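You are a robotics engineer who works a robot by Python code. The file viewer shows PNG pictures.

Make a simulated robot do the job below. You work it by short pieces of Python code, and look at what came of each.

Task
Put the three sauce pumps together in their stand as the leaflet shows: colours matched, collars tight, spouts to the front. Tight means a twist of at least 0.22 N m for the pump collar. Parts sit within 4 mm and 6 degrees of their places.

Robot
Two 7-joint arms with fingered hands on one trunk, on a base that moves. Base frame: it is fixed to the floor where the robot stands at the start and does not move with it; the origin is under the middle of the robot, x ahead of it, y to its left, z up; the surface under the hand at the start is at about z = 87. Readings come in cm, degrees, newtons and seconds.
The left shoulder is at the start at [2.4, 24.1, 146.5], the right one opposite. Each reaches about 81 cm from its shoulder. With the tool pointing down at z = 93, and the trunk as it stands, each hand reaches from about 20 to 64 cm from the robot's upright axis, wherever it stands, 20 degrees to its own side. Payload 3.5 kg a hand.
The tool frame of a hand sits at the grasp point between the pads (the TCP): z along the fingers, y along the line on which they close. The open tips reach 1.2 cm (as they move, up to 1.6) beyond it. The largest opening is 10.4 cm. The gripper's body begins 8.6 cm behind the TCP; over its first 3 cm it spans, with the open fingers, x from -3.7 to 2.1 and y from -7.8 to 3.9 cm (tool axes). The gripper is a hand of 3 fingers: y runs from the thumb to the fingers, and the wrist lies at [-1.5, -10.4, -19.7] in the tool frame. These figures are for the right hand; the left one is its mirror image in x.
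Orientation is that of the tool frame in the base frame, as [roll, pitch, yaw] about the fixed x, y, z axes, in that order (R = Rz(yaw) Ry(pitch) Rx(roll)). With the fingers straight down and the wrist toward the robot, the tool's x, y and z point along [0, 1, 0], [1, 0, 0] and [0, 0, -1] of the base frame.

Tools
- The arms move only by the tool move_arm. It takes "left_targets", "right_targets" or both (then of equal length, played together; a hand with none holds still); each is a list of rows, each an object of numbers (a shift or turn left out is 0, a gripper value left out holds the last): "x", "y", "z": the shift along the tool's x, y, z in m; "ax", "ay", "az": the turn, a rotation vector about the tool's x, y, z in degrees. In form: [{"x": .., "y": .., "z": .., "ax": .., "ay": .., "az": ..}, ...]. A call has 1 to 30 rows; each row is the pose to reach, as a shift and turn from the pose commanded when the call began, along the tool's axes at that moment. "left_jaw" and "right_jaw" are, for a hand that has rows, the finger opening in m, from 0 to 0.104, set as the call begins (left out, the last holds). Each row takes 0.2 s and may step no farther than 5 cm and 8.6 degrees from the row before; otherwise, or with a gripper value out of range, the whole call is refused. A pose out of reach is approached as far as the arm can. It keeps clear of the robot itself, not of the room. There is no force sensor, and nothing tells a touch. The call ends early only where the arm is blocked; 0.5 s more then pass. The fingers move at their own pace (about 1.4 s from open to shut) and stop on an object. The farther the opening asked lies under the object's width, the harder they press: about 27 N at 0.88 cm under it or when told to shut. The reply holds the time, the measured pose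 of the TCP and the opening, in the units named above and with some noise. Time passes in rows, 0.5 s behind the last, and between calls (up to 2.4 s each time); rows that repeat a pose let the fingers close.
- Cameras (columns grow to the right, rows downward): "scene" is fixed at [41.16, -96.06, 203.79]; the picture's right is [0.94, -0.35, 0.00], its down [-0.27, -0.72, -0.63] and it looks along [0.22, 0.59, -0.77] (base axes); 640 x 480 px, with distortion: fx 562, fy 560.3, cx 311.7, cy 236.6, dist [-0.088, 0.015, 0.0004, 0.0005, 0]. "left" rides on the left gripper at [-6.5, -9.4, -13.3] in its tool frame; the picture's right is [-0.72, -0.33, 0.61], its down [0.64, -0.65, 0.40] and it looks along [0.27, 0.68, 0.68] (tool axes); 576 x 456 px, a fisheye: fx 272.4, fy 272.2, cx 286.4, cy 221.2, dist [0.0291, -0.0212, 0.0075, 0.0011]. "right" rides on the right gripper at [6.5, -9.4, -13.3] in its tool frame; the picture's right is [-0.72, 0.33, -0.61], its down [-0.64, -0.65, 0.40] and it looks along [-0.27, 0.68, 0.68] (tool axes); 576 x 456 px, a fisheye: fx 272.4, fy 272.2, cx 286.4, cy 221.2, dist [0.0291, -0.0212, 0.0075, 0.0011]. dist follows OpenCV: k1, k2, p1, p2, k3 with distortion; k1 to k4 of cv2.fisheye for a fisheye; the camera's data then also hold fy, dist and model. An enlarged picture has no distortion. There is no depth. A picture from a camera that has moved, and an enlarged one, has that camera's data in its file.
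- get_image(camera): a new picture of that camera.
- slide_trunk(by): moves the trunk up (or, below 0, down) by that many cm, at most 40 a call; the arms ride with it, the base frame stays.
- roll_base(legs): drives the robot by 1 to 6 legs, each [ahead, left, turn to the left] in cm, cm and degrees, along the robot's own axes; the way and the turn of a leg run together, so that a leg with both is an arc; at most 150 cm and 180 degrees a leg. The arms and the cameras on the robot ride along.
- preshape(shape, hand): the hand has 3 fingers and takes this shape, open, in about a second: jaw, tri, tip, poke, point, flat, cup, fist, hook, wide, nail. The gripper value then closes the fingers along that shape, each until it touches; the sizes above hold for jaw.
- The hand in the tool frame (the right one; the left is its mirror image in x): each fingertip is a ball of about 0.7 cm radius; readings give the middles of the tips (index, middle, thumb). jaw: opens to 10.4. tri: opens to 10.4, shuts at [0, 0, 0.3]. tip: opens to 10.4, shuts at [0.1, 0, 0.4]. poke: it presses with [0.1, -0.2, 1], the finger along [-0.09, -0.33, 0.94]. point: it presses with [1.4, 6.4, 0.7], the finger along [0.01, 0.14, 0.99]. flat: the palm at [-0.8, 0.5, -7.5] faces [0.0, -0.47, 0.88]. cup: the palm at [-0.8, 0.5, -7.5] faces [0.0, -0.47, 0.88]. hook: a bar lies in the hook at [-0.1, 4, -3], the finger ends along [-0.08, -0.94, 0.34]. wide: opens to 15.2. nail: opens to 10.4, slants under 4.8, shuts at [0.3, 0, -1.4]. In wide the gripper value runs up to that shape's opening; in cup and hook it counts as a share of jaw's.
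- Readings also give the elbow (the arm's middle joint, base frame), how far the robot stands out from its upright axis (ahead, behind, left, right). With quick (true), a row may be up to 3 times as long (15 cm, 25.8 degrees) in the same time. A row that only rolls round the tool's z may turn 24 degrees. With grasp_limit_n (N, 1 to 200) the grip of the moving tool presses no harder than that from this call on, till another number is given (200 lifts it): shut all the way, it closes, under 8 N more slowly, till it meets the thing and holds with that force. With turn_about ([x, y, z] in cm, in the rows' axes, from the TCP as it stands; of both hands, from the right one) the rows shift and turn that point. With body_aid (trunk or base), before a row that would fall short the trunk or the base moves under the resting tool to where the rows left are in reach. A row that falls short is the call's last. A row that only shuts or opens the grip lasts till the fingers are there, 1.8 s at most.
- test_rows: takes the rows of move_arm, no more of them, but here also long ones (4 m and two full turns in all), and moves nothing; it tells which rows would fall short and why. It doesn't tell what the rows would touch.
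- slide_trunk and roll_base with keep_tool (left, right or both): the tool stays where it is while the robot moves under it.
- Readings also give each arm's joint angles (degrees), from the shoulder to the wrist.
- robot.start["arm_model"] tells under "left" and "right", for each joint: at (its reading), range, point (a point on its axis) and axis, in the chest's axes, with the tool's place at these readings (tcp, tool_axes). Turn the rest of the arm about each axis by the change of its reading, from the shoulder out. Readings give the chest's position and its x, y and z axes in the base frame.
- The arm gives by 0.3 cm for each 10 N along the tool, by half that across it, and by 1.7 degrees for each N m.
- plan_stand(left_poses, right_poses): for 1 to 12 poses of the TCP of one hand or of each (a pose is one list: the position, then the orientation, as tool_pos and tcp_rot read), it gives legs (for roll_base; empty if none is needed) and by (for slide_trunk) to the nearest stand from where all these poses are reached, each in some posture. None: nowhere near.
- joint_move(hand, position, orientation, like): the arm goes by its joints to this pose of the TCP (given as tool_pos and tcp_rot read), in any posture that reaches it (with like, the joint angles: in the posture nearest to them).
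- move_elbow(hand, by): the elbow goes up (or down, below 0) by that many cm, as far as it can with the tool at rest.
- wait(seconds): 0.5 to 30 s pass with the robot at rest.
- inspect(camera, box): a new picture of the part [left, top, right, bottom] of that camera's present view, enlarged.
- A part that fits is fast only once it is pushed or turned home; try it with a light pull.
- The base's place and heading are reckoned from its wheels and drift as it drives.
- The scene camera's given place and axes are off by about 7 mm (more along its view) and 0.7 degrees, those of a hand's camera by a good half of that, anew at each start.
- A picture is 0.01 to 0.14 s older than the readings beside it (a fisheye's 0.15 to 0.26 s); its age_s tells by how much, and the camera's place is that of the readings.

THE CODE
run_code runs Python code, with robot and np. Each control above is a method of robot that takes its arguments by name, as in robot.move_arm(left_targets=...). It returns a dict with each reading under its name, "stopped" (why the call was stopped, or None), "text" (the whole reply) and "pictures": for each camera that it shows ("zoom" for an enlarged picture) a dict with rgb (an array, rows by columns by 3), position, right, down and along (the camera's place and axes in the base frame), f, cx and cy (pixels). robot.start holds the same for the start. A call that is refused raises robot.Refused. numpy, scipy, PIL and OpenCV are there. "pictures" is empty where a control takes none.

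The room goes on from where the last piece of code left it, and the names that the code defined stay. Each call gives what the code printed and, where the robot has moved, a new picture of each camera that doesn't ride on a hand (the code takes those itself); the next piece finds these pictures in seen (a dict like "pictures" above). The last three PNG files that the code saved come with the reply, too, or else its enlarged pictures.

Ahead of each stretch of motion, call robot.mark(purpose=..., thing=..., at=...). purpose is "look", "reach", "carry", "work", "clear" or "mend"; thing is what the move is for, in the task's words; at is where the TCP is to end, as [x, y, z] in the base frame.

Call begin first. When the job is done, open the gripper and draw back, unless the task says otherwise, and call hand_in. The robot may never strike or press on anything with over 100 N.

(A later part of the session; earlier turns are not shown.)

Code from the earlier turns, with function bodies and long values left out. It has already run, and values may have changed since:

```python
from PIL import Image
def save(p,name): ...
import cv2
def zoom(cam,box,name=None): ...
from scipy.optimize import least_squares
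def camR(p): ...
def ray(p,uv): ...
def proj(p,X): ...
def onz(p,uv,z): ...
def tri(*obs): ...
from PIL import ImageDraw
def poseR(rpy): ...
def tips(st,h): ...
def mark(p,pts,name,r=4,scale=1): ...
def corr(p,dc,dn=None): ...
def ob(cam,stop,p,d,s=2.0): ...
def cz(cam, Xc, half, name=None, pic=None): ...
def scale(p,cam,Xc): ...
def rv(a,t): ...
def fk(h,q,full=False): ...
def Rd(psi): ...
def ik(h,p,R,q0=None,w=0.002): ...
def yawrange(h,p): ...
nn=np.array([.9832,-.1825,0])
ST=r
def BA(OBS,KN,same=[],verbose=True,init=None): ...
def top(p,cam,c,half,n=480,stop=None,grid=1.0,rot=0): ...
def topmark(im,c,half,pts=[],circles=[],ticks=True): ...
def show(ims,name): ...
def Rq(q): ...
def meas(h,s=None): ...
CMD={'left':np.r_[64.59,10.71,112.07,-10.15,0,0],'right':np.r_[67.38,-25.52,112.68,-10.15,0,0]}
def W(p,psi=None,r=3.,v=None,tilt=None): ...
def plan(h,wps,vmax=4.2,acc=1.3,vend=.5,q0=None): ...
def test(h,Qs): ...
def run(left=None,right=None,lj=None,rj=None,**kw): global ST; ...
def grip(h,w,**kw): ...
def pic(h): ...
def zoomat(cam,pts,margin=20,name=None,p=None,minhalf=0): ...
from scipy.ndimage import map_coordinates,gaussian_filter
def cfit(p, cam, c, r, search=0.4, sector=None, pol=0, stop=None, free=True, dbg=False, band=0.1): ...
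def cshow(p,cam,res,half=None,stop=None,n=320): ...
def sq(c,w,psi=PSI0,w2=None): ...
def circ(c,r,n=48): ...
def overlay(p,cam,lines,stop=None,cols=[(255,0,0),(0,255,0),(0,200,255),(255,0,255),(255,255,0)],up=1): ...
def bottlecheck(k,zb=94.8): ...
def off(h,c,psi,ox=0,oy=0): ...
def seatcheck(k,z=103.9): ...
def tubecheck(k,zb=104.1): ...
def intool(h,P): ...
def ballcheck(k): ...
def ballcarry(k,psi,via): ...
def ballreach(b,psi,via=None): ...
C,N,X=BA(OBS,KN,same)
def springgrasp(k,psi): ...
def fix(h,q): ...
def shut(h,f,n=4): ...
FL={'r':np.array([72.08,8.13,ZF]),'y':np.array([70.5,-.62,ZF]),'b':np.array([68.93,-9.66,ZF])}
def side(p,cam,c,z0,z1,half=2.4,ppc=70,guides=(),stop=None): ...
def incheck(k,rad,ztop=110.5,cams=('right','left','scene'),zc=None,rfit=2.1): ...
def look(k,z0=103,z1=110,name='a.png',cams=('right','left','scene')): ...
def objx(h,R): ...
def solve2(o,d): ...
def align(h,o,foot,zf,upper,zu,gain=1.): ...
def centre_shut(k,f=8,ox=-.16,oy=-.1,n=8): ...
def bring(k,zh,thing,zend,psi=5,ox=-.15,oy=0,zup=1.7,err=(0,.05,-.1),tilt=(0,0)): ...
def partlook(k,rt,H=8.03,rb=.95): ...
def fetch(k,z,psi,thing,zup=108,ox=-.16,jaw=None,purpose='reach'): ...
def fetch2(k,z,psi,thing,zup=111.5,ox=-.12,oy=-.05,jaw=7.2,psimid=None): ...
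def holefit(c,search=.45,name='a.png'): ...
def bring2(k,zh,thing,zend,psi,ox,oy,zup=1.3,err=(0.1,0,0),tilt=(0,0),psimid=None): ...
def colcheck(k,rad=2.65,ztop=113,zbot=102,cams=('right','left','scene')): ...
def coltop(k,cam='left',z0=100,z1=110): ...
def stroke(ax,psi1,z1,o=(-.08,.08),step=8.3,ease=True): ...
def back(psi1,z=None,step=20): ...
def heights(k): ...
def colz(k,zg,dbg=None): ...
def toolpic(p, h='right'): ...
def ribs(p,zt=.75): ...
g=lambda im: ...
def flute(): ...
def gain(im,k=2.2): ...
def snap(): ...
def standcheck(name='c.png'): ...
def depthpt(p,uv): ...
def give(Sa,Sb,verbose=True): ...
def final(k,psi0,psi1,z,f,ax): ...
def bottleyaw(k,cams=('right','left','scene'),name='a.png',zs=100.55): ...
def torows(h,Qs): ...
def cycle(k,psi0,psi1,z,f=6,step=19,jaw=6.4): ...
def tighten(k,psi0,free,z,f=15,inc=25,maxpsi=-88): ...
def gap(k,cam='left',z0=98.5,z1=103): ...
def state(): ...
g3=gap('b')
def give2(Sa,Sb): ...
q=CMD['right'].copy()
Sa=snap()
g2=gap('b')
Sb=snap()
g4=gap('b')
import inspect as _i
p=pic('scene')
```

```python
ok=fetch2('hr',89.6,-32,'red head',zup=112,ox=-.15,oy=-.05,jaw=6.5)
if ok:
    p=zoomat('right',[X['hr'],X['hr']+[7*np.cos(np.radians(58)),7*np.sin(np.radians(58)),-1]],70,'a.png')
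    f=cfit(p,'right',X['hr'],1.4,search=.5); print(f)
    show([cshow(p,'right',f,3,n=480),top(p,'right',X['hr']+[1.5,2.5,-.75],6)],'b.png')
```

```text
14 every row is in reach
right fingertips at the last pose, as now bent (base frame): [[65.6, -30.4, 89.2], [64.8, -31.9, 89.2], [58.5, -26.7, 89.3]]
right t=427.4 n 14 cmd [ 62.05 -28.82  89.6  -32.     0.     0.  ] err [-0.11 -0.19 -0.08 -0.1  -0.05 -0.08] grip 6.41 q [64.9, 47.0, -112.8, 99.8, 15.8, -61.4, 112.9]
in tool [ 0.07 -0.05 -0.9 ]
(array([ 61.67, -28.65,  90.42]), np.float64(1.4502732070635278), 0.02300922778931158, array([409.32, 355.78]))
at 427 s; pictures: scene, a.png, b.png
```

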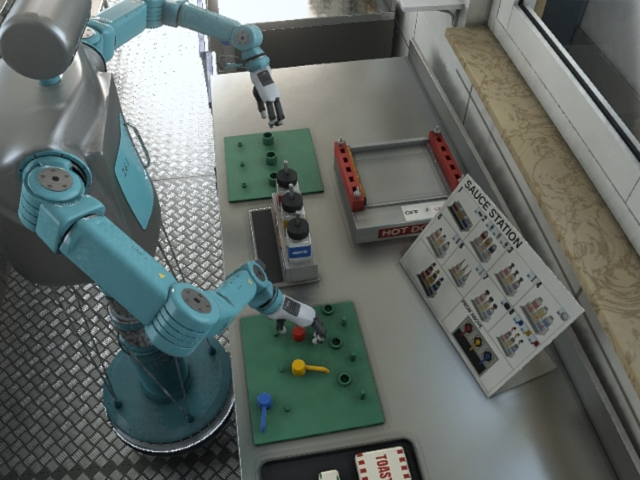

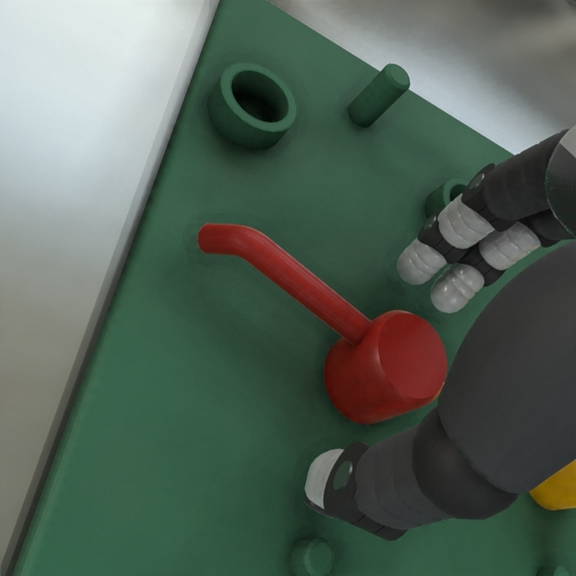

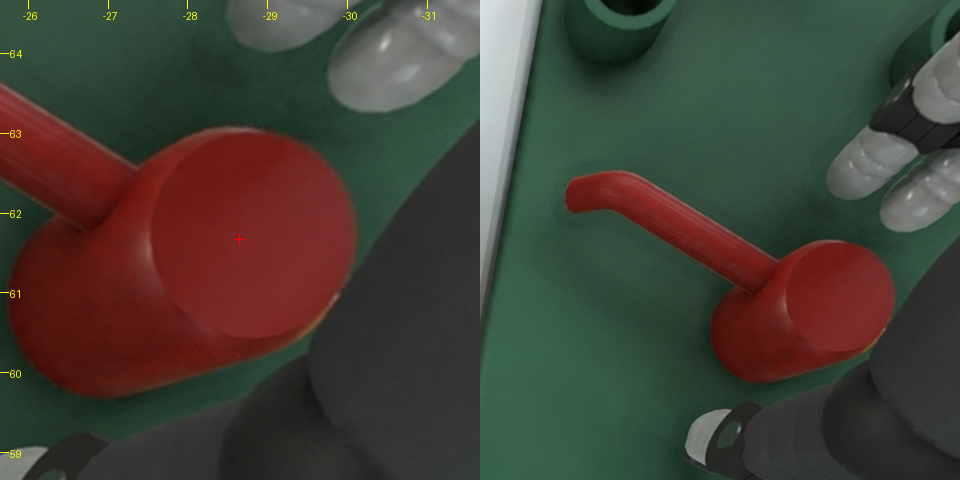

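```python
f=cfit(p,'right',[61.75,-28.84,90.42],1.3,search=.15); print(f)
ps=zoomat('scene',[X['hr']],22)
fs=cfit(ps,'scene',X['hr'],1.3,search=.3); print(fs)
print('in tool',intool('right',f[0]),intool('right',fs[0]))
show([cshow(p,'right',f,2.5,n=480),cshow(ps,'scene',fs,2.5,n=480)],'b.png')
def spout(p,cam,c,hd,zs=-.75,r0=2.0,r1=5.0,col='r',dbg=None):
    # centre line of the spout in a level plane at the spout's height; returns heading, lateral offset at the head's centre, width
    q=corr(p,C[cam]); g=gaussian_filter(np.asarray(p['rgb']).astype(float),(.7,.7,0))
    e=np.array([np.cos(np.radians(hd)),np.sin(np.radians(hd)),0]); n_=np.array([-e[1],e[0],0])
    s=np.arange(r0,r1,.1); t=np.arange(-1.6,1.6,.01)
    Pt=np.array(c)+[0,0,zs]+s[:,None,None]*e+t[None,:,None]*n_
    uv=proj(q,Pt.reshape(-1,3)); v=np.stack([map_coordinates(g[...,k],[uv[:,1],uv[:,0]],order=1,mode='nearest') for k in range(3)],-1).reshape(Pt.shape)
    R_,G_,B_=v[...,0],v[...,1],v[...,2]; S_=v.sum(-1)+10
    m={'r':(R_-G_)/S_>.10,'y':((R_+G_)/2-B_)/S_>.2,'b':(B_-(R_+G_)/2)/S_>.16}[col]
    if col=='y': m&=(R_>G_)
    if col=='b': m&=(B_>G_*1.2)
    rows=[]
    for i in range(len(s)):
        k=np.where(m[i])[0]
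        if len(k)>50 and k[0]>0 and k[-1]<len(t)-1: rows.append([s[i],t[k[0]],t[k[-1]]])
    if dbg: Image.fromarray(np.vstack([cv2.resize(v.astype(np.uint8),(640,300)),cv2.resize((m[...,None]*np.ones(3)*255).astype(np.uint8),(640,300))])).save(dbg)
    if len(rows)<6: return None
    a=np.array(rows); mid=(a[:,1]+a[:,2])/2
    so=least_squares(lambda x:x[0]*a[:,0]+x[1]-mid,[0,0],loss='cauchy',f_scale=.02)
    return round(hd+np.degrees(np.arctan(so.x[0])),2),round(so.x[1],2),round(np.median(a[:,2]-a[:,1]),2),len(rows)
print(spout(p,'right',f[0],58,dbg='c.png'))
```

```text
(array([ 61.74, -28.81,  90.42]), np.float64(1.293651403213793), 0.004818586660558127, array([413.62, 354.1 ]))
(array([ 61.92, -28.82,  90.42]), np.float64(1.3097585783452141), 0.008006334807017512, array([317.31, 232.37]))
in tool [ 0.06 -0.28 -0.9 ] [ 0.15 -0.12 -0.9 ]
(np.float64(58.64), np.float64(0.01), np.float64(1.06), 29)
at 427 s; pictures: b.png, c.png
```

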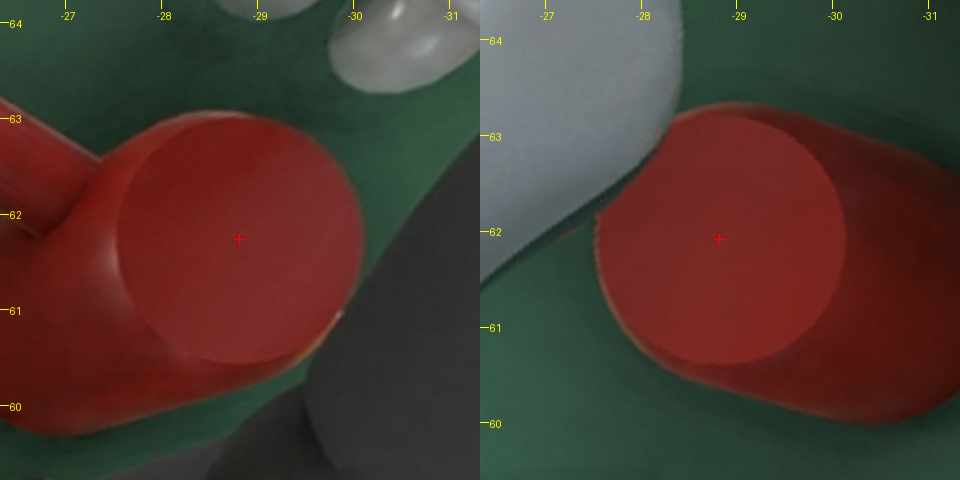

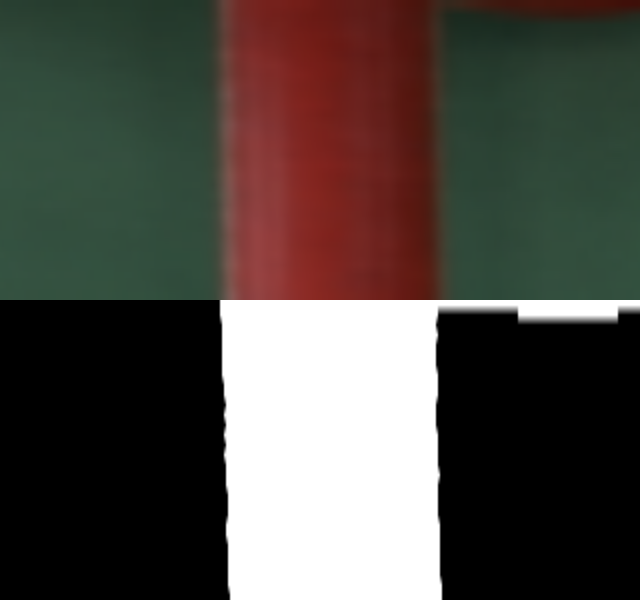

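```python
def closeon(cin,want=(-.17,-.05),lim=15,n=7,dz=0):
    q=CMD['right'].copy(); q[:3]+=Rd(q[3])@[cin[0]-want[0],cin[1]-want[1],0]; q[2]+=dz
    run(right=np.array([q]*n),rj=0,grasp_limit_n=lim); print(ST['right_fingertips'],objx('right',2.2))
closeon((.08,-.24))
def headin(c0,hd,col,name='b.png',search=.4):
    e=np.array([np.cos(np.radians(hd)),np.sin(np.radians(hd)),0])
    p=zoomat('right',[c0,c0+7*e-[0,0,1],c0-[0,0,3]],55)
    f=cfit(p,'right',c0,1.3,search=search); sp=spout(p,'right',f[0],hd,col=col)
    print('top',f[:3],'in tool',intool('right',f[0]),'spout',sp,'psi',meas('right')[3])
    show([np.asarray(p['rgb']),cshow(p,'right',f,2.5,n=480)],name); return p,f,sp
p,f,sp=headin(np.array([61.76,-28.82,90.42]),58.6,'r')
```

```text
right t=429.3 n 7 cmd [ 62.03 -28.51  89.6  -32.     0.     0.  ] err [-0.11 -0.22  0.13 -0.1  -0.11 -0.17] grip 2.22 q [64.9, 46.7, -112.7, 100.2, 15.9, -62.0, 113.0]
[[0.56, 1.56, 0.35], [-1.14, 1.62, 0.49], [0.02, -2.46, 0.29]] [-0.36 -0.36  2.13]
top (array([ 61.89, -28.84,  90.42]), np.float64(1.3136834958162806), 0.005169296017699469) in tool [-0.11  0.03 -0.69] spout (np.float64(57.05), np.float64(0.03), np.float64(1.08), 28) psi -32.10000000000001
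at 429 s; pictures: scene, b.png
```

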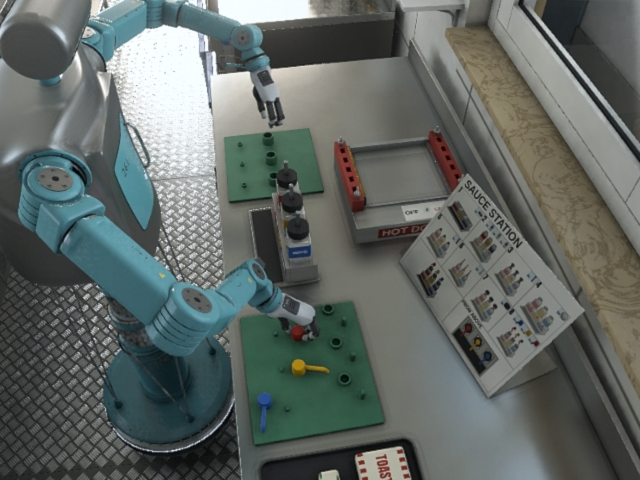

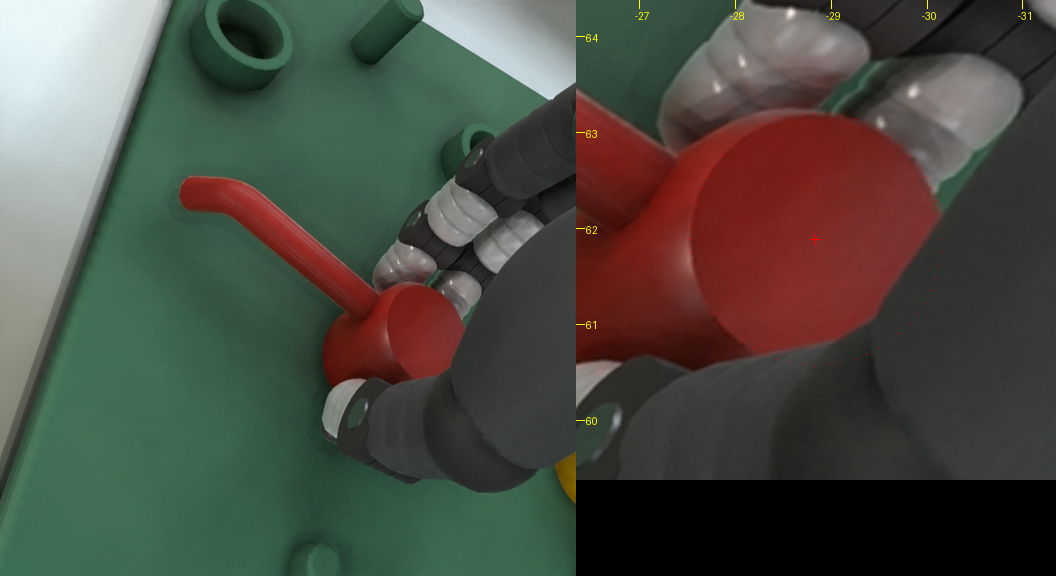

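```python
p,f,sp=headin(np.array([61.89,-28.84,90.42]),57,'r')
ps=zoomat('scene',[X['hr']],22); fs=cfit(ps,'scene',[61.9,-28.8,90.42],1.3,search=.4); print(fs, intool('right',fs[0]))
pL=zoomat('left',[X['hr']],26)
ims=[side(pp,cam,[61.8,-28.7,0],86.5,92,guides=(-1.5,0,1.5))[0] for pp,cam in ((p,'right'),(ps,'scene'),(pL,'left'))]
show(ims,'a.png')
print(meas('right'))
```

```text
top (array([ 61.89, -28.83,  90.42]), np.float64(1.3130432131283691), 0.005684808127685126) in tool [-0.1   0.03 -0.69] spout (np.float64(57.15), np.float64(0.02), np.float64(1.08), 28) psi -32.10000000000001
(array([ 61.72, -28.65,  90.42]), np.float64(1.3102830200912532), 0.00839705103631369, array([306.01, 228.54])) [-0.04 -0.21 -0.69]
[ 61.92 -28.73  89.73 -32.1   -0.11  -0.17]
at 429 s; pictures: b.png, a.png
```

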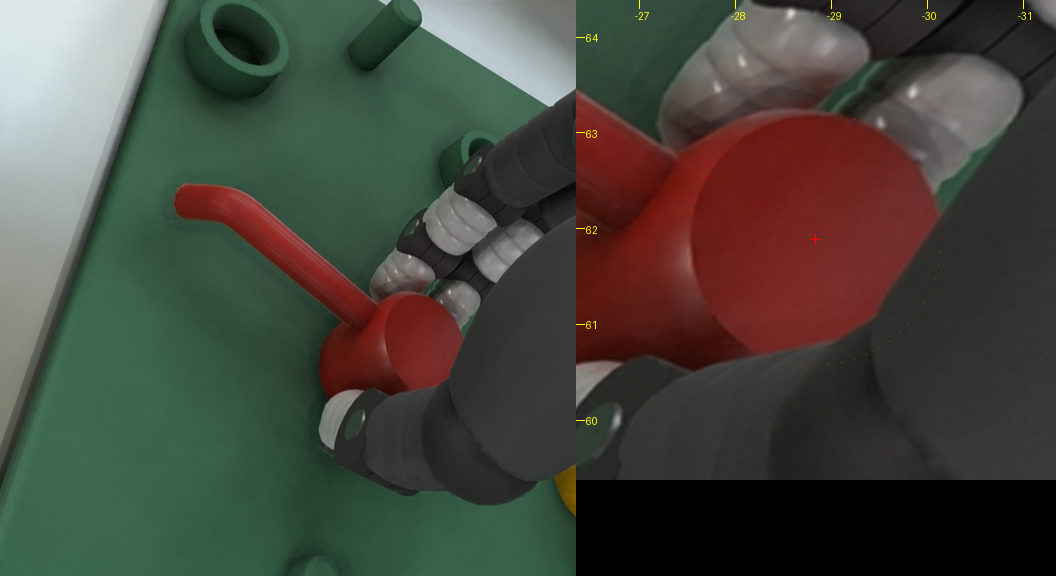

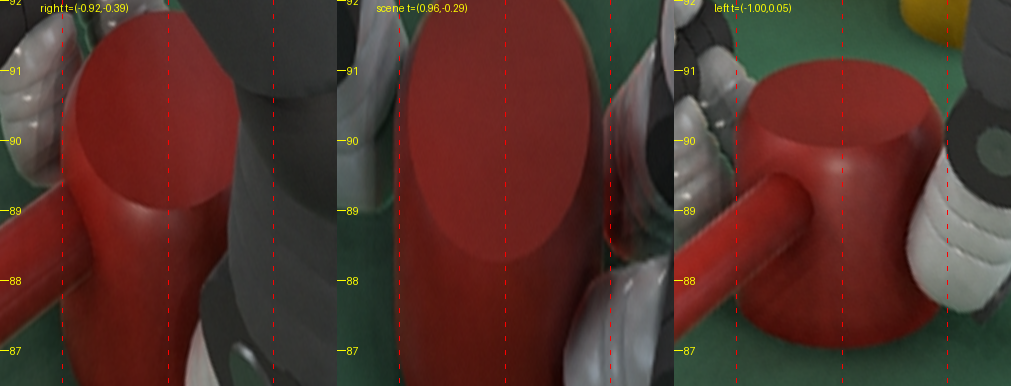

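```python
def seg(P,a,b):
    ab=b-a; t=np.clip((P-a)@ab/(ab@ab),0,1); return np.linalg.norm(P-a-t[:,None]*ab,axis=1)
def clear(Q,delta,heads=(),skip=None,held=True,jaw=3.):
    out=[]
    e=np.array([np.sin(np.radians(delta)),np.cos(np.radians(delta)),0])  # spout in tool axes
    pts=[([0,0,.4],1.9)]+[(e*s+[0,0,0],.5) for s in np.arange(2,6.1,.5)]+[(e*7+[0,0,.9],.6)] if held else []
    h=jaw/2+.7
    pts+=[([.6,h,.4],1.),([-1.1,h,.4],1.),([0,-h,.3],1.),([0,h+1.2,-3],1.6),([0,-h-.8,-3],1.4)]
    Qd=np.vstack([np.linspace(a,b,4,endpoint=False) for a,b in zip(Q[:-1],Q[1:])]+[Q[-1:]])
    for q in Qd:
        P=np.array([q[:3]+Rq(q)@np.array(a) for a,_ in pts]); r=np.array([b for _,b in pts]); d=[]
        for k in 'ryb':
            c=FL[k][:2]
            d.append((seg(P,np.r_[c,90],np.r_[c,101.5])-r-3.6).min())
            if k!=skip: d.append((seg(P,np.r_[c,100],np.r_[c,109])-r-(1.7 if k in heads else .5)).min())
            if k in heads and k!=skip: d.append((seg(P,np.r_[c,109.3],np.r_[c-7*nn[:2],109])-r-.7).min())
        out.append(min(d))
    return np.array(out)
HIN=np.array([-.14,-.22]); DEL=89.2
psi=169.8-DEL
t=off('right',[*FL['r'][:2],111.5],psi,*HIN)-np.array([0,0,0]); p0=CMD['right'][:3]
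pl=plan('right',[W([p0[0],p0[1],101],r=6),W([65,-19,113.3],10,r=7),W([t[0],t[1],113.3],psi,r=1.2),W(t)])
pl=np.vstack([pl,pl[-1]])
print(pl.round(1)); print(clear(pl,DEL,skip='r').round(1)[::2]); r=test('right',pl)
```

```text
[[ 62.  -28.5  90.9 -32.    0.    0. ]
 [ 62.  -28.5  93.6 -32.    0.    0. ]
 [ 62.1 -28.4  97.4 -31.4   0.    0. ]
 [ 62.4 -27.4 101.4 -26.9   0.    0. ]
 [ 62.9 -25.6 104.7 -19.1   0.    0. ]
 [ 63.5 -23.8 107.1 -11.1   0.    0. ]
 [ 64.1 -21.9 109.4  -3.    0.    0. ]
 [ 64.7 -19.8 111.1   5.    0.    0. ]
 [ 65.4 -17.3 112.4  13.    0.    0. ]
 [ 66.1 -14.6 113.1  21.    0.    0. ]
 [ 66.9 -11.6 113.3  29.    0.    0. ]
 [ 67.7  -8.5 113.3  37.1   0.    0. ]
 [ 68.5  -5.4 113.3  45.1   0.    0. ]
 [ 69.3  -2.3 113.3  53.1   0.    0. ]
 [ 70.1   0.8 113.3  61.1   0.    0. ]
 [ 70.8   3.9 113.3  69.1   0.    0. ]
 [ 71.5   6.7 113.3  76.2   0.    0. ]
 [ 72.    8.3 112.6  80.5   0.    0. ]
 [ 72.    8.4 111.5  80.6   0.    0. ]
 [ 72.    8.4 111.5  80.6   0.    0. ]]
[9.1 9.1 9.1 9.1 9.  8.4 7.8 6.8 6.1 5.6 5.3 5.3 5.6 5.1 4.7 4.5 4.6 4.7 3.8 2.9 2.4 1.9 1.9 2.4 3.4 2.6 2.  1.6 1.8 2.5 3.2 4.  5.  5.6 5.2 4.7 4.1 4.1 4.1]
20 every row is in reach
right fingertips at the last pose, as now bent (base frame): [[71.6, 10.0, 111.1], [73.3, 9.8, 111.0], [71.6, 6.0, 111.2]]
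at 429 s; pictures: scene
```

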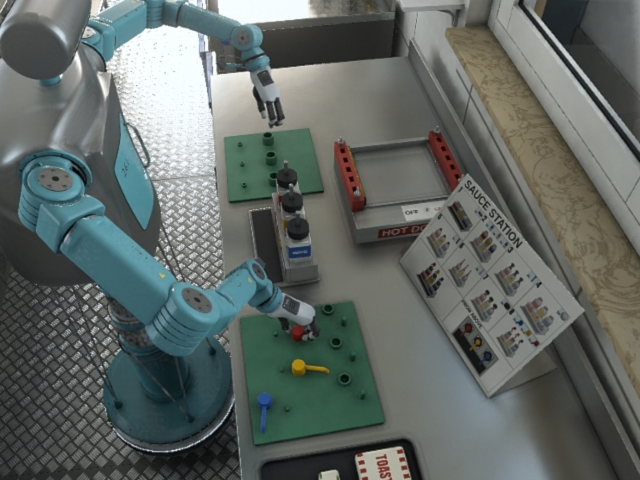

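```python
ims=[];RT={};RP={}
for k in 'ryb':
    c=np.r_[FL[k][:2],109.1]; obs=[]
    for cam in ('scene','left'):
        pp=zoomat(cam,[c,c-[0,0,5]],{'scene':12,'left':22}[cam]); RP[k,cam]=pp
        im,t_,raw=side(pp,cam,c,103,111,half=1.4,guides=(-.5,0,.5)); ims.append(im)
show(ims,'a.png')
ims=[]
for k in 'ryb':
    for cam in ('scene','left'):
        ims.append(top(RP[k,cam],cam,np.r_[FL[k][:2],109.1],1.2,n=200))
show(ims,'b.png')
```

```text
at 429 s; pictures: a.png, b.png
```

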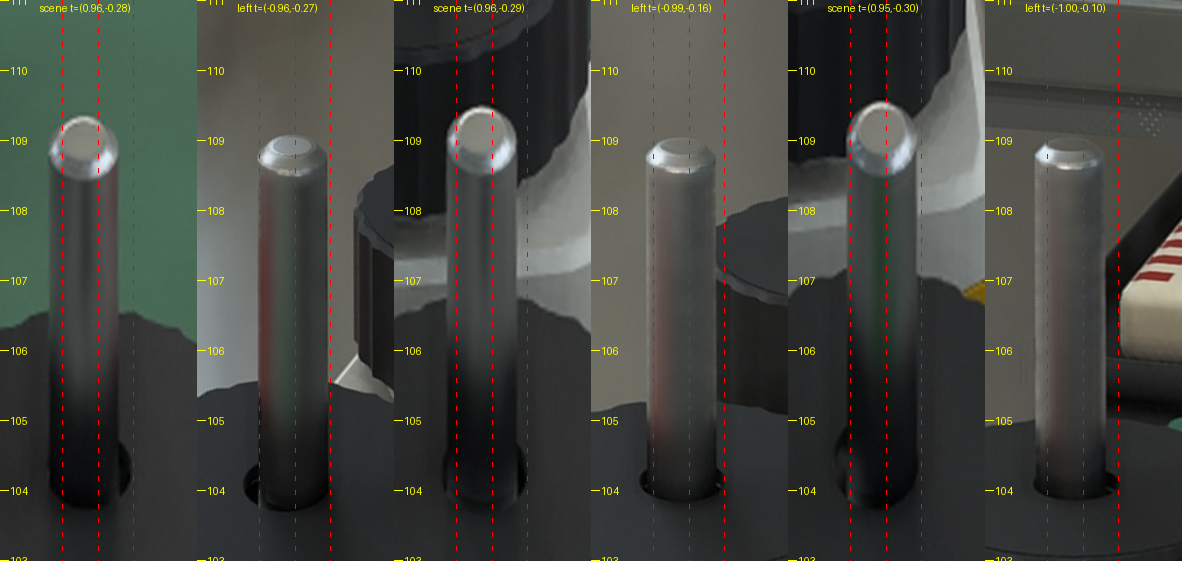

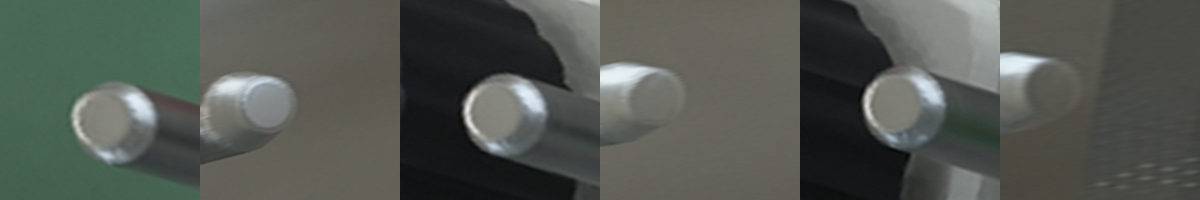

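```python
ROD={'r':np.array([71.97,8.13,109.0]),'y':np.array([70.45,-.62,109.0]),'b':np.array([68.95,-9.62,109.0])}
t=off('right',[*ROD['r'][:2],111.4],psi,*HIN); p0=CMD['right'][:3]
pl=plan('right',[W([p0[0],p0[1],101],r=6),W([65,-19,113.3],10,r=7),W([t[0],t[1],113.3],psi,r=1.2),W(t)])
pl=np.vstack([pl,pl[-1]])
robot.mark(purpose='carry',thing='red head',at=[t[0],t[1],109.0])
run(right=pl); print(ST['right_fingertips'])
def hovercheck(k,name='a.png',z0=104,z1=113.5):
    ims=[];out={}
    for cam in ('right','left','scene'):
        c=ROD[k]
        pp=zoomat(cam,[np.r_[c[:2],z0],np.r_[c[:2],z1]],{'right':50,'left':26,'scene':14}[cam])
        im,t_,raw=side(pp,cam,c,z0,z1,half=2.6,guides=(-1.5,-.5,.5,1.5)); ims.append(im); out[cam]=(pp,t_,raw)
    show(ims,name); return out
H=hovercheck('r')
save(pic('right'),'b.png')
```

```text
right t=433.7 n 20 cmd [ 71.87   8.37 111.4   80.6    0.     0.  ] err [-0.07 -0.06 -0.12  0.   -0.1   0.02] grip 2.11 q [85.9, 3.2, -94.1, 65.4, 107.6, -52.0, -36.7]
[[0.56, 1.59, 0.36], [-1.09, 1.59, 0.42], [-0.04, -2.23, 0.29]]
at 434 s; pictures: scene, a.png, b.png
```

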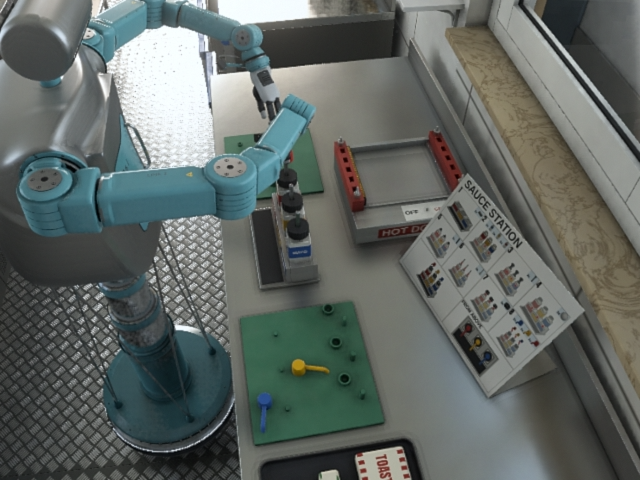

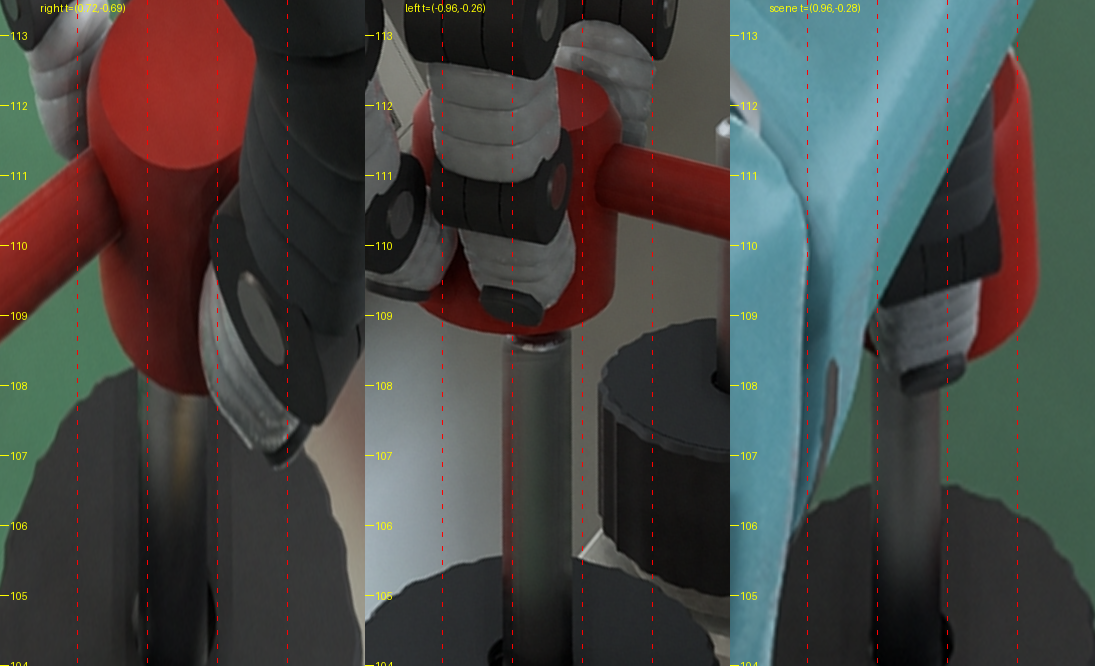

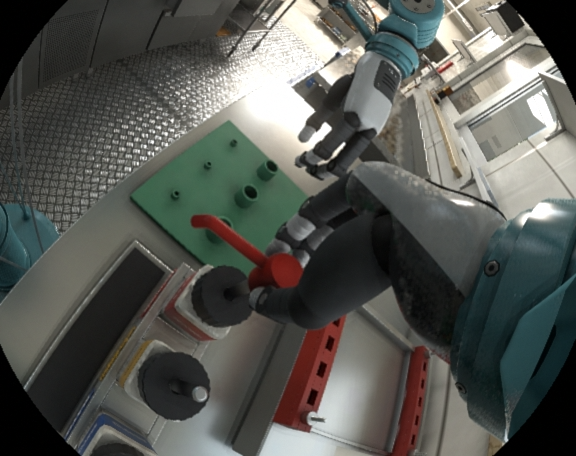

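```python
def edgefit(raw,z1,za,zb,s0,half=2.6,ppc=70,w=.25,sig=1.2):
    g=gaussian_filter(raw.astype(float),(2,sig,0)); d=np.linalg.norm(np.gradient(g,axis=1),axis=-1)
    zs=np.arange(za,zb,.05); out=[]
    for z in zs:
        v=int(round((z1-z)*ppc)); u0=int((s0-w+half)*ppc); u1=int((s0+w+half)*ppc); k=u0+np.argmax(d[v,u0:u1])
        a,b,c=d[v,k-1:k+2]; k=k+.5*(a-c)/(a-2*b+c-1e-9); out.append(k/ppc-half)
    out=np.array(out); zm=zs.mean()
    so=least_squares(lambda x:x[0]+x[1]*(zs-zm)-out,[np.median(out),0],loss='cauchy',f_scale=.015)
    return dict(z=round(zm,2),s=round(so.x[0],3),deg=round(np.degrees(so.x[1]),2),res=round(float(np.median(abs(so.fun))),3))
for cam,items in {'right':[(105.8,107.8,-.62),(106,107.6,.37),(111.5,112.3,-1.33),(109.2,109.9,-1.17)],
                  'left':[(105.8,108.4,-.63),(105.8,108.4,.35),(109.5,110.5,.98),(111.4,111.8,1.07),(111.4,111.8,-1.93)],
                  'scene':[(106.7,107.9,-.57),(106.7,107.9,.42),(109.7,112.1,1.76)]}.items():
    print(cam,H[cam][1][:2],[edgefit(H[cam][2],113.5,*it,w=.15) for it in items])
pr=H['right'][0]
c0=meas('right')[:3]+Rd(80.6)@[-.14,-.1,-.8]
p,f,sp=headin(c0,169.8,'r')
print(ST['right_fingertips'],objx('right',2.2))
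```

```text
right [ 0.72 -0.69] [{'z': np.float64(106.77), 's': np.float64(-0.605), 'deg': np.float64(1.87), 'res': 0.012}, {'z': np.float64(106.77), 's': np.float64(0.346), 'deg': np.float64(0.04), 'res': 0.005}, {'z': np.float64(111.87), 's': np.float64(-1.361), 'deg': np.float64(-2.1), 'res': 0.004}, {'z': np.float64(109.55), 's': np.float64(-1.163), 'deg': np.float64(-6.99), 'res': 0.002}]
left [-0.96 -0.26] [{'z': np.float64(107.1), 's': np.float64(-0.645), 'deg': np.float64(-0.03), 'res': 0.001}, {'z': np.float64(107.1), 's': np.float64(0.346), 'deg': np.float64(-0.18), 'res': 0.0}, {'z': np.float64(109.97), 's': np.float64(0.983), 'deg': np.float64(2.51), 'res': 0.0}, {'z': np.float64(111.58), 's': np.float64(1.044), 'deg': np.float64(4.63), 'res': 0.005}, {'z': np.float64(111.58), 's': np.float64(-1.926), 'deg': np.float64(1.16), 'res': 0.001}]
scene [ 0.96 -0.28] [{'z': np.float64(107.3), 's': np.float64(-0.582), 'deg': np.float64(-0.14), 'res': 0.001}, {'z': np.float64(107.3), 's': np.float64(0.395), 'deg': np.float64(-0.22), 'res': 0.001}, {'z': np.float64(110.87), 's': np.float64(1.739), 'deg': np.float64(-2.93), 'res': 0.002}]
top (array([ 72.21,   8.46, 112.08]), np.float64(1.2091158640484834), 0.01804929889538792) in tool [-0.38  0.21 -0.8 ] spout (np.float64(172.62), np.float64(0.04), np.float64(1.04), 30) psi 80.6
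[[0.56, 1.59, 0.36], [-1.09, 1.59, 0.42], [-0.04, -2.23, 0.29]] [-0.27 -0.24  2.01]
at 434 s; pictures: b.png
```

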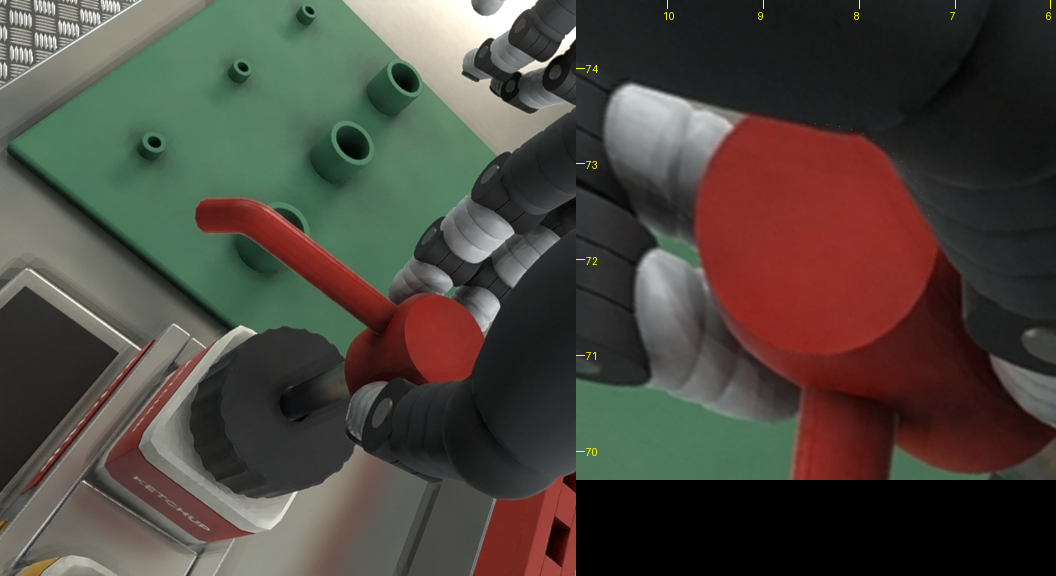

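```python
def nudge(d,tilt=(0,0),dz=0,dpsi=0,n=2,hold=1,arm=1.8):
    q0=CMD['right'].copy(); q=q0.copy()
    q[0]+=d[0]+arm*np.radians(tilt[1]); q[1]+=d[1]-arm*np.radians(tilt[0]); q[2]+=dz; q[3]+=dpsi; q[4:]+=tilt
    Q=[q0+(q-q0)*(i+1)/n for i in range(n)]+[q]*hold
    run(right=np.array(Q))
nudge((-.41,.15),tilt=(2,2.8),dz=-.3,dpsi=-.5)
H=hovercheck('r')
```

```text
right t=434.7 n 3 cmd [ 71.55   8.46 111.1   80.1    2.     2.8 ] err [-0.13  0.09 -0.07  0.16  0.08 -0.11] grip 2.16 q [84.1, 3.2, -93.4, 63.2, 110.8, -52.6, -39.1]
at 435 s; pictures: scene, a.png
```

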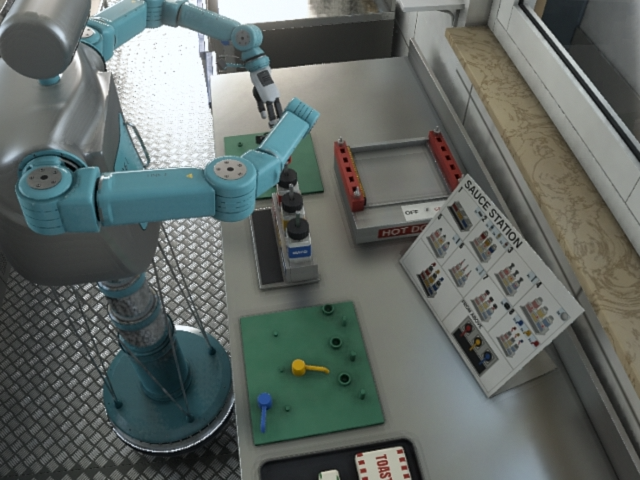

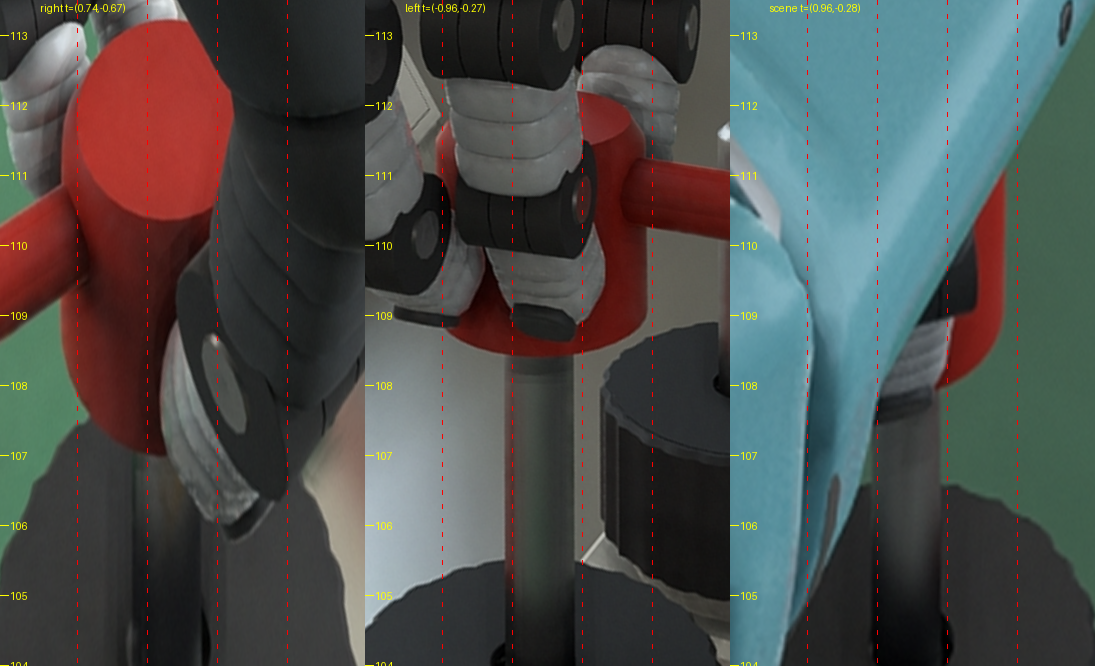

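```python
def down(z,step=.5,hold=1,**kw):
    q0=CMD['right'].copy(); n=max(1,int(np.ceil(abs(z-q0[2])/step))); q=q0.copy(); q[2]=z
    run(right=np.array([q0+(q-q0)*(i+1)/n for i in range(n)]+[q]*hold),**kw); print(ST['right_fingertips'])
robot.mark(purpose='work',thing='red head',at=[*CMD['right'][:2],108.5])
down(109.3,.45)
H=hovercheck('r',z0=103,z1=112.5)
```

```text
right t=436.4 n 6 cmd [ 71.55   8.46 109.3   80.1    2.     2.8 ] err [ 0.05  0.17  0.61  0.26  0.11 -0.52] grip 2.19 q [82.6, 2.7, -93.2, 61.9, 110.1, -52.0, -40.4]
[[0.53, 1.45, 0.4], [-1.09, 1.59, 0.42], [0.05, -2.12, 0.36]]
at 436 s; pictures: scene, a.png
```

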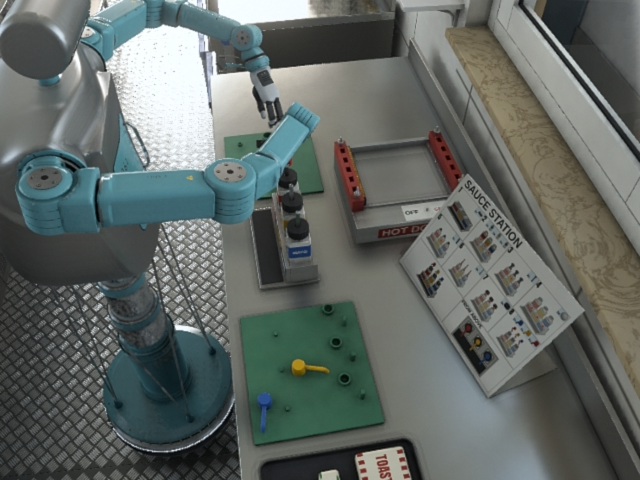

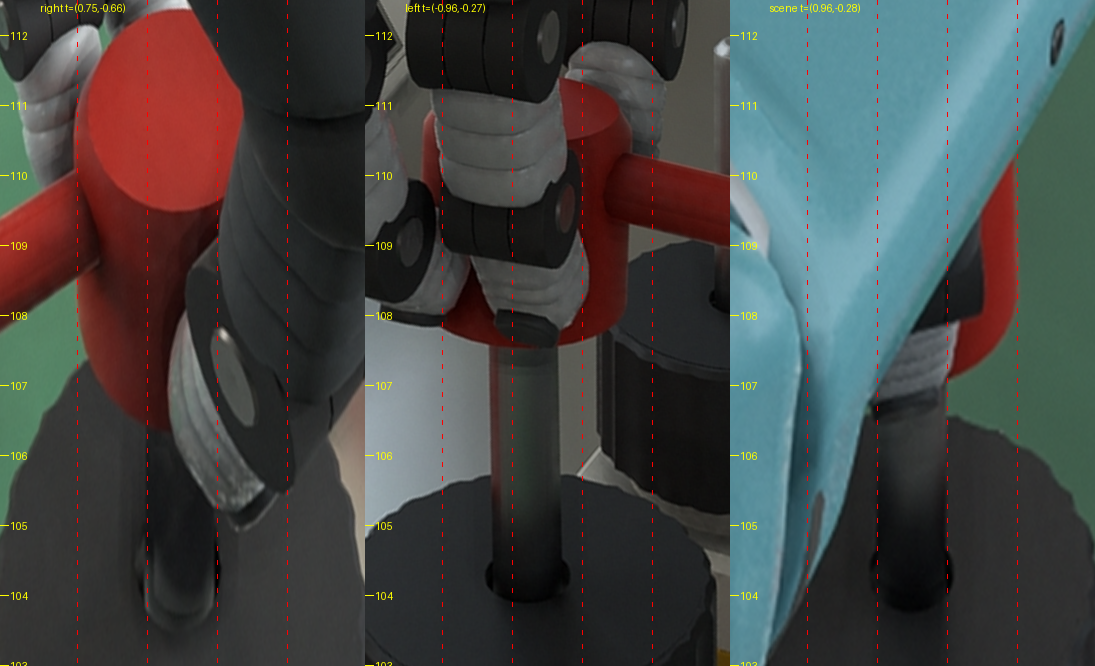

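```python
pL=pic('left'); save(pL,'a.png')
z=zoom('scene',[405,250,460,305],'b.png')
```

```text
at 436 s; pictures: a.png, b.png
```

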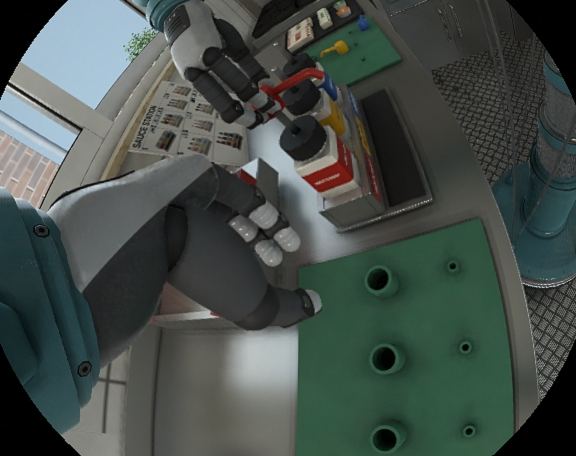

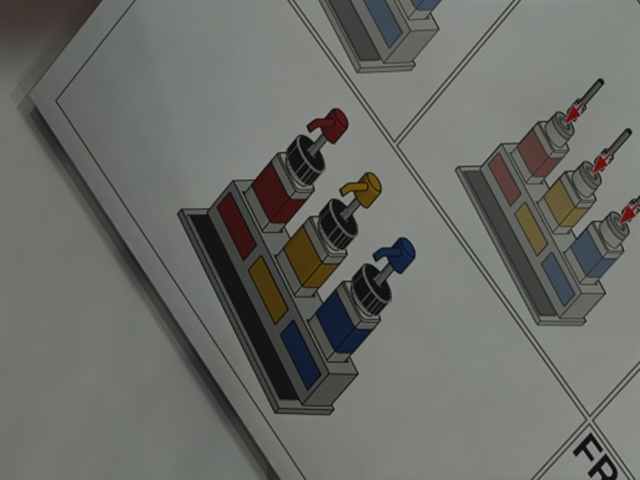

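```python
ps=pic('scene'); qs=corr(ps,C['scene'])
zf=zoom('scene',[392,168,592,400]); save(zf,'a.png')
z1_=zoom('scene',[415,255,455,295]); z8=zoom('scene',[490,320,530,360])
show([np.asarray(z1_['rgb']),np.asarray(z8['rgb'])],'b.png')
zl=zoom('left',[195,100,255,165]); save(zl,'c.png')
```

```text
at 436 s; pictures: a.png, b.png, c.png
```

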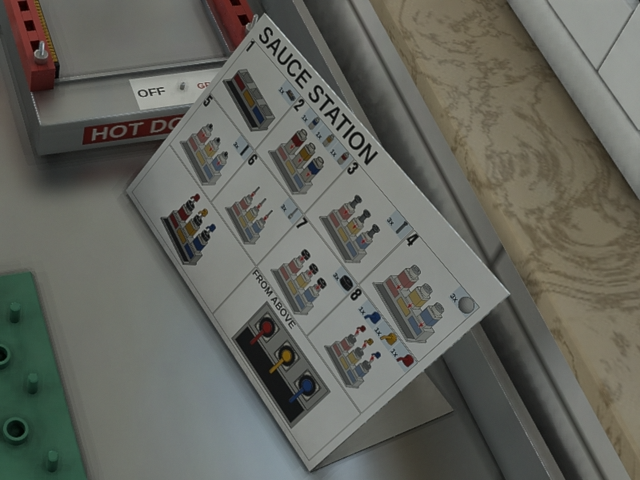

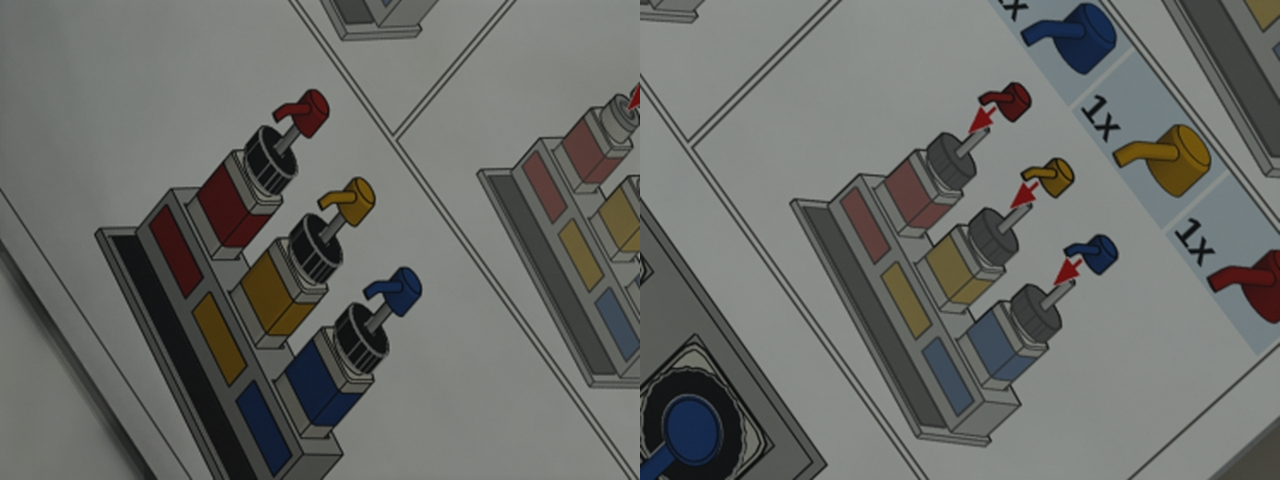

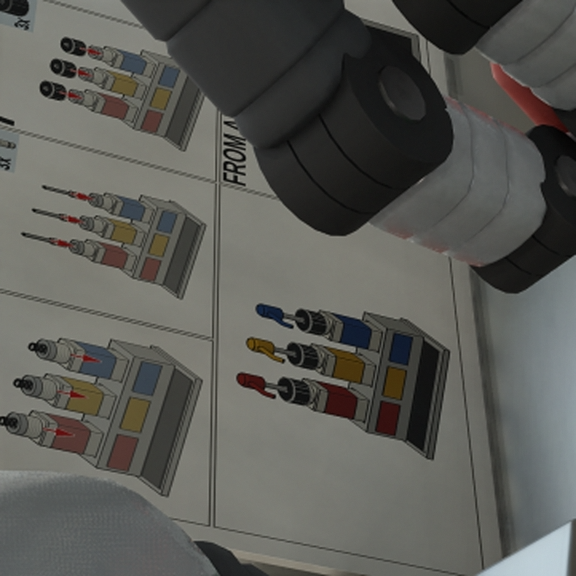

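```python
def crop(im,x0,y0,w,h,s):
    a=cv2.resize(np.asarray(im)[y0:y0+h,x0:x0+w].astype(np.uint8),None,fx=s,fy=s,interpolation=cv2.INTER_CUBIC)
    a=np.clip(a.astype(float)*1.7,0,255).astype(np.uint8)
    I=Image.fromarray(a); d=ImageDraw.Draw(I)
    for x in range((x0//20+1)*20,x0+w,20): d.line([(x-x0)*s,0,(x-x0)*s,8],fill=(255,0,0)); d.text(((x-x0)*s+2,8),str(x),fill=(255,0,0))
    for y in range((y0//20+1)*20,y0+h,20): d.line([0,(y-y0)*s,8,(y-y0)*s],fill=(255,0,0)); d.text((10,(y-y0)*s-5),str(y),fill=(255,0,0))
    return np.array(I)
Image.fromarray(crop(z1_['rgb'],270,250,170,200,5)).save('a.png')
Image.fromarray(crop(z8['rgb'],320,215,170,200,5)).save('b.png')
```

```text
at 436 s; pictures: a.png, b.png
```

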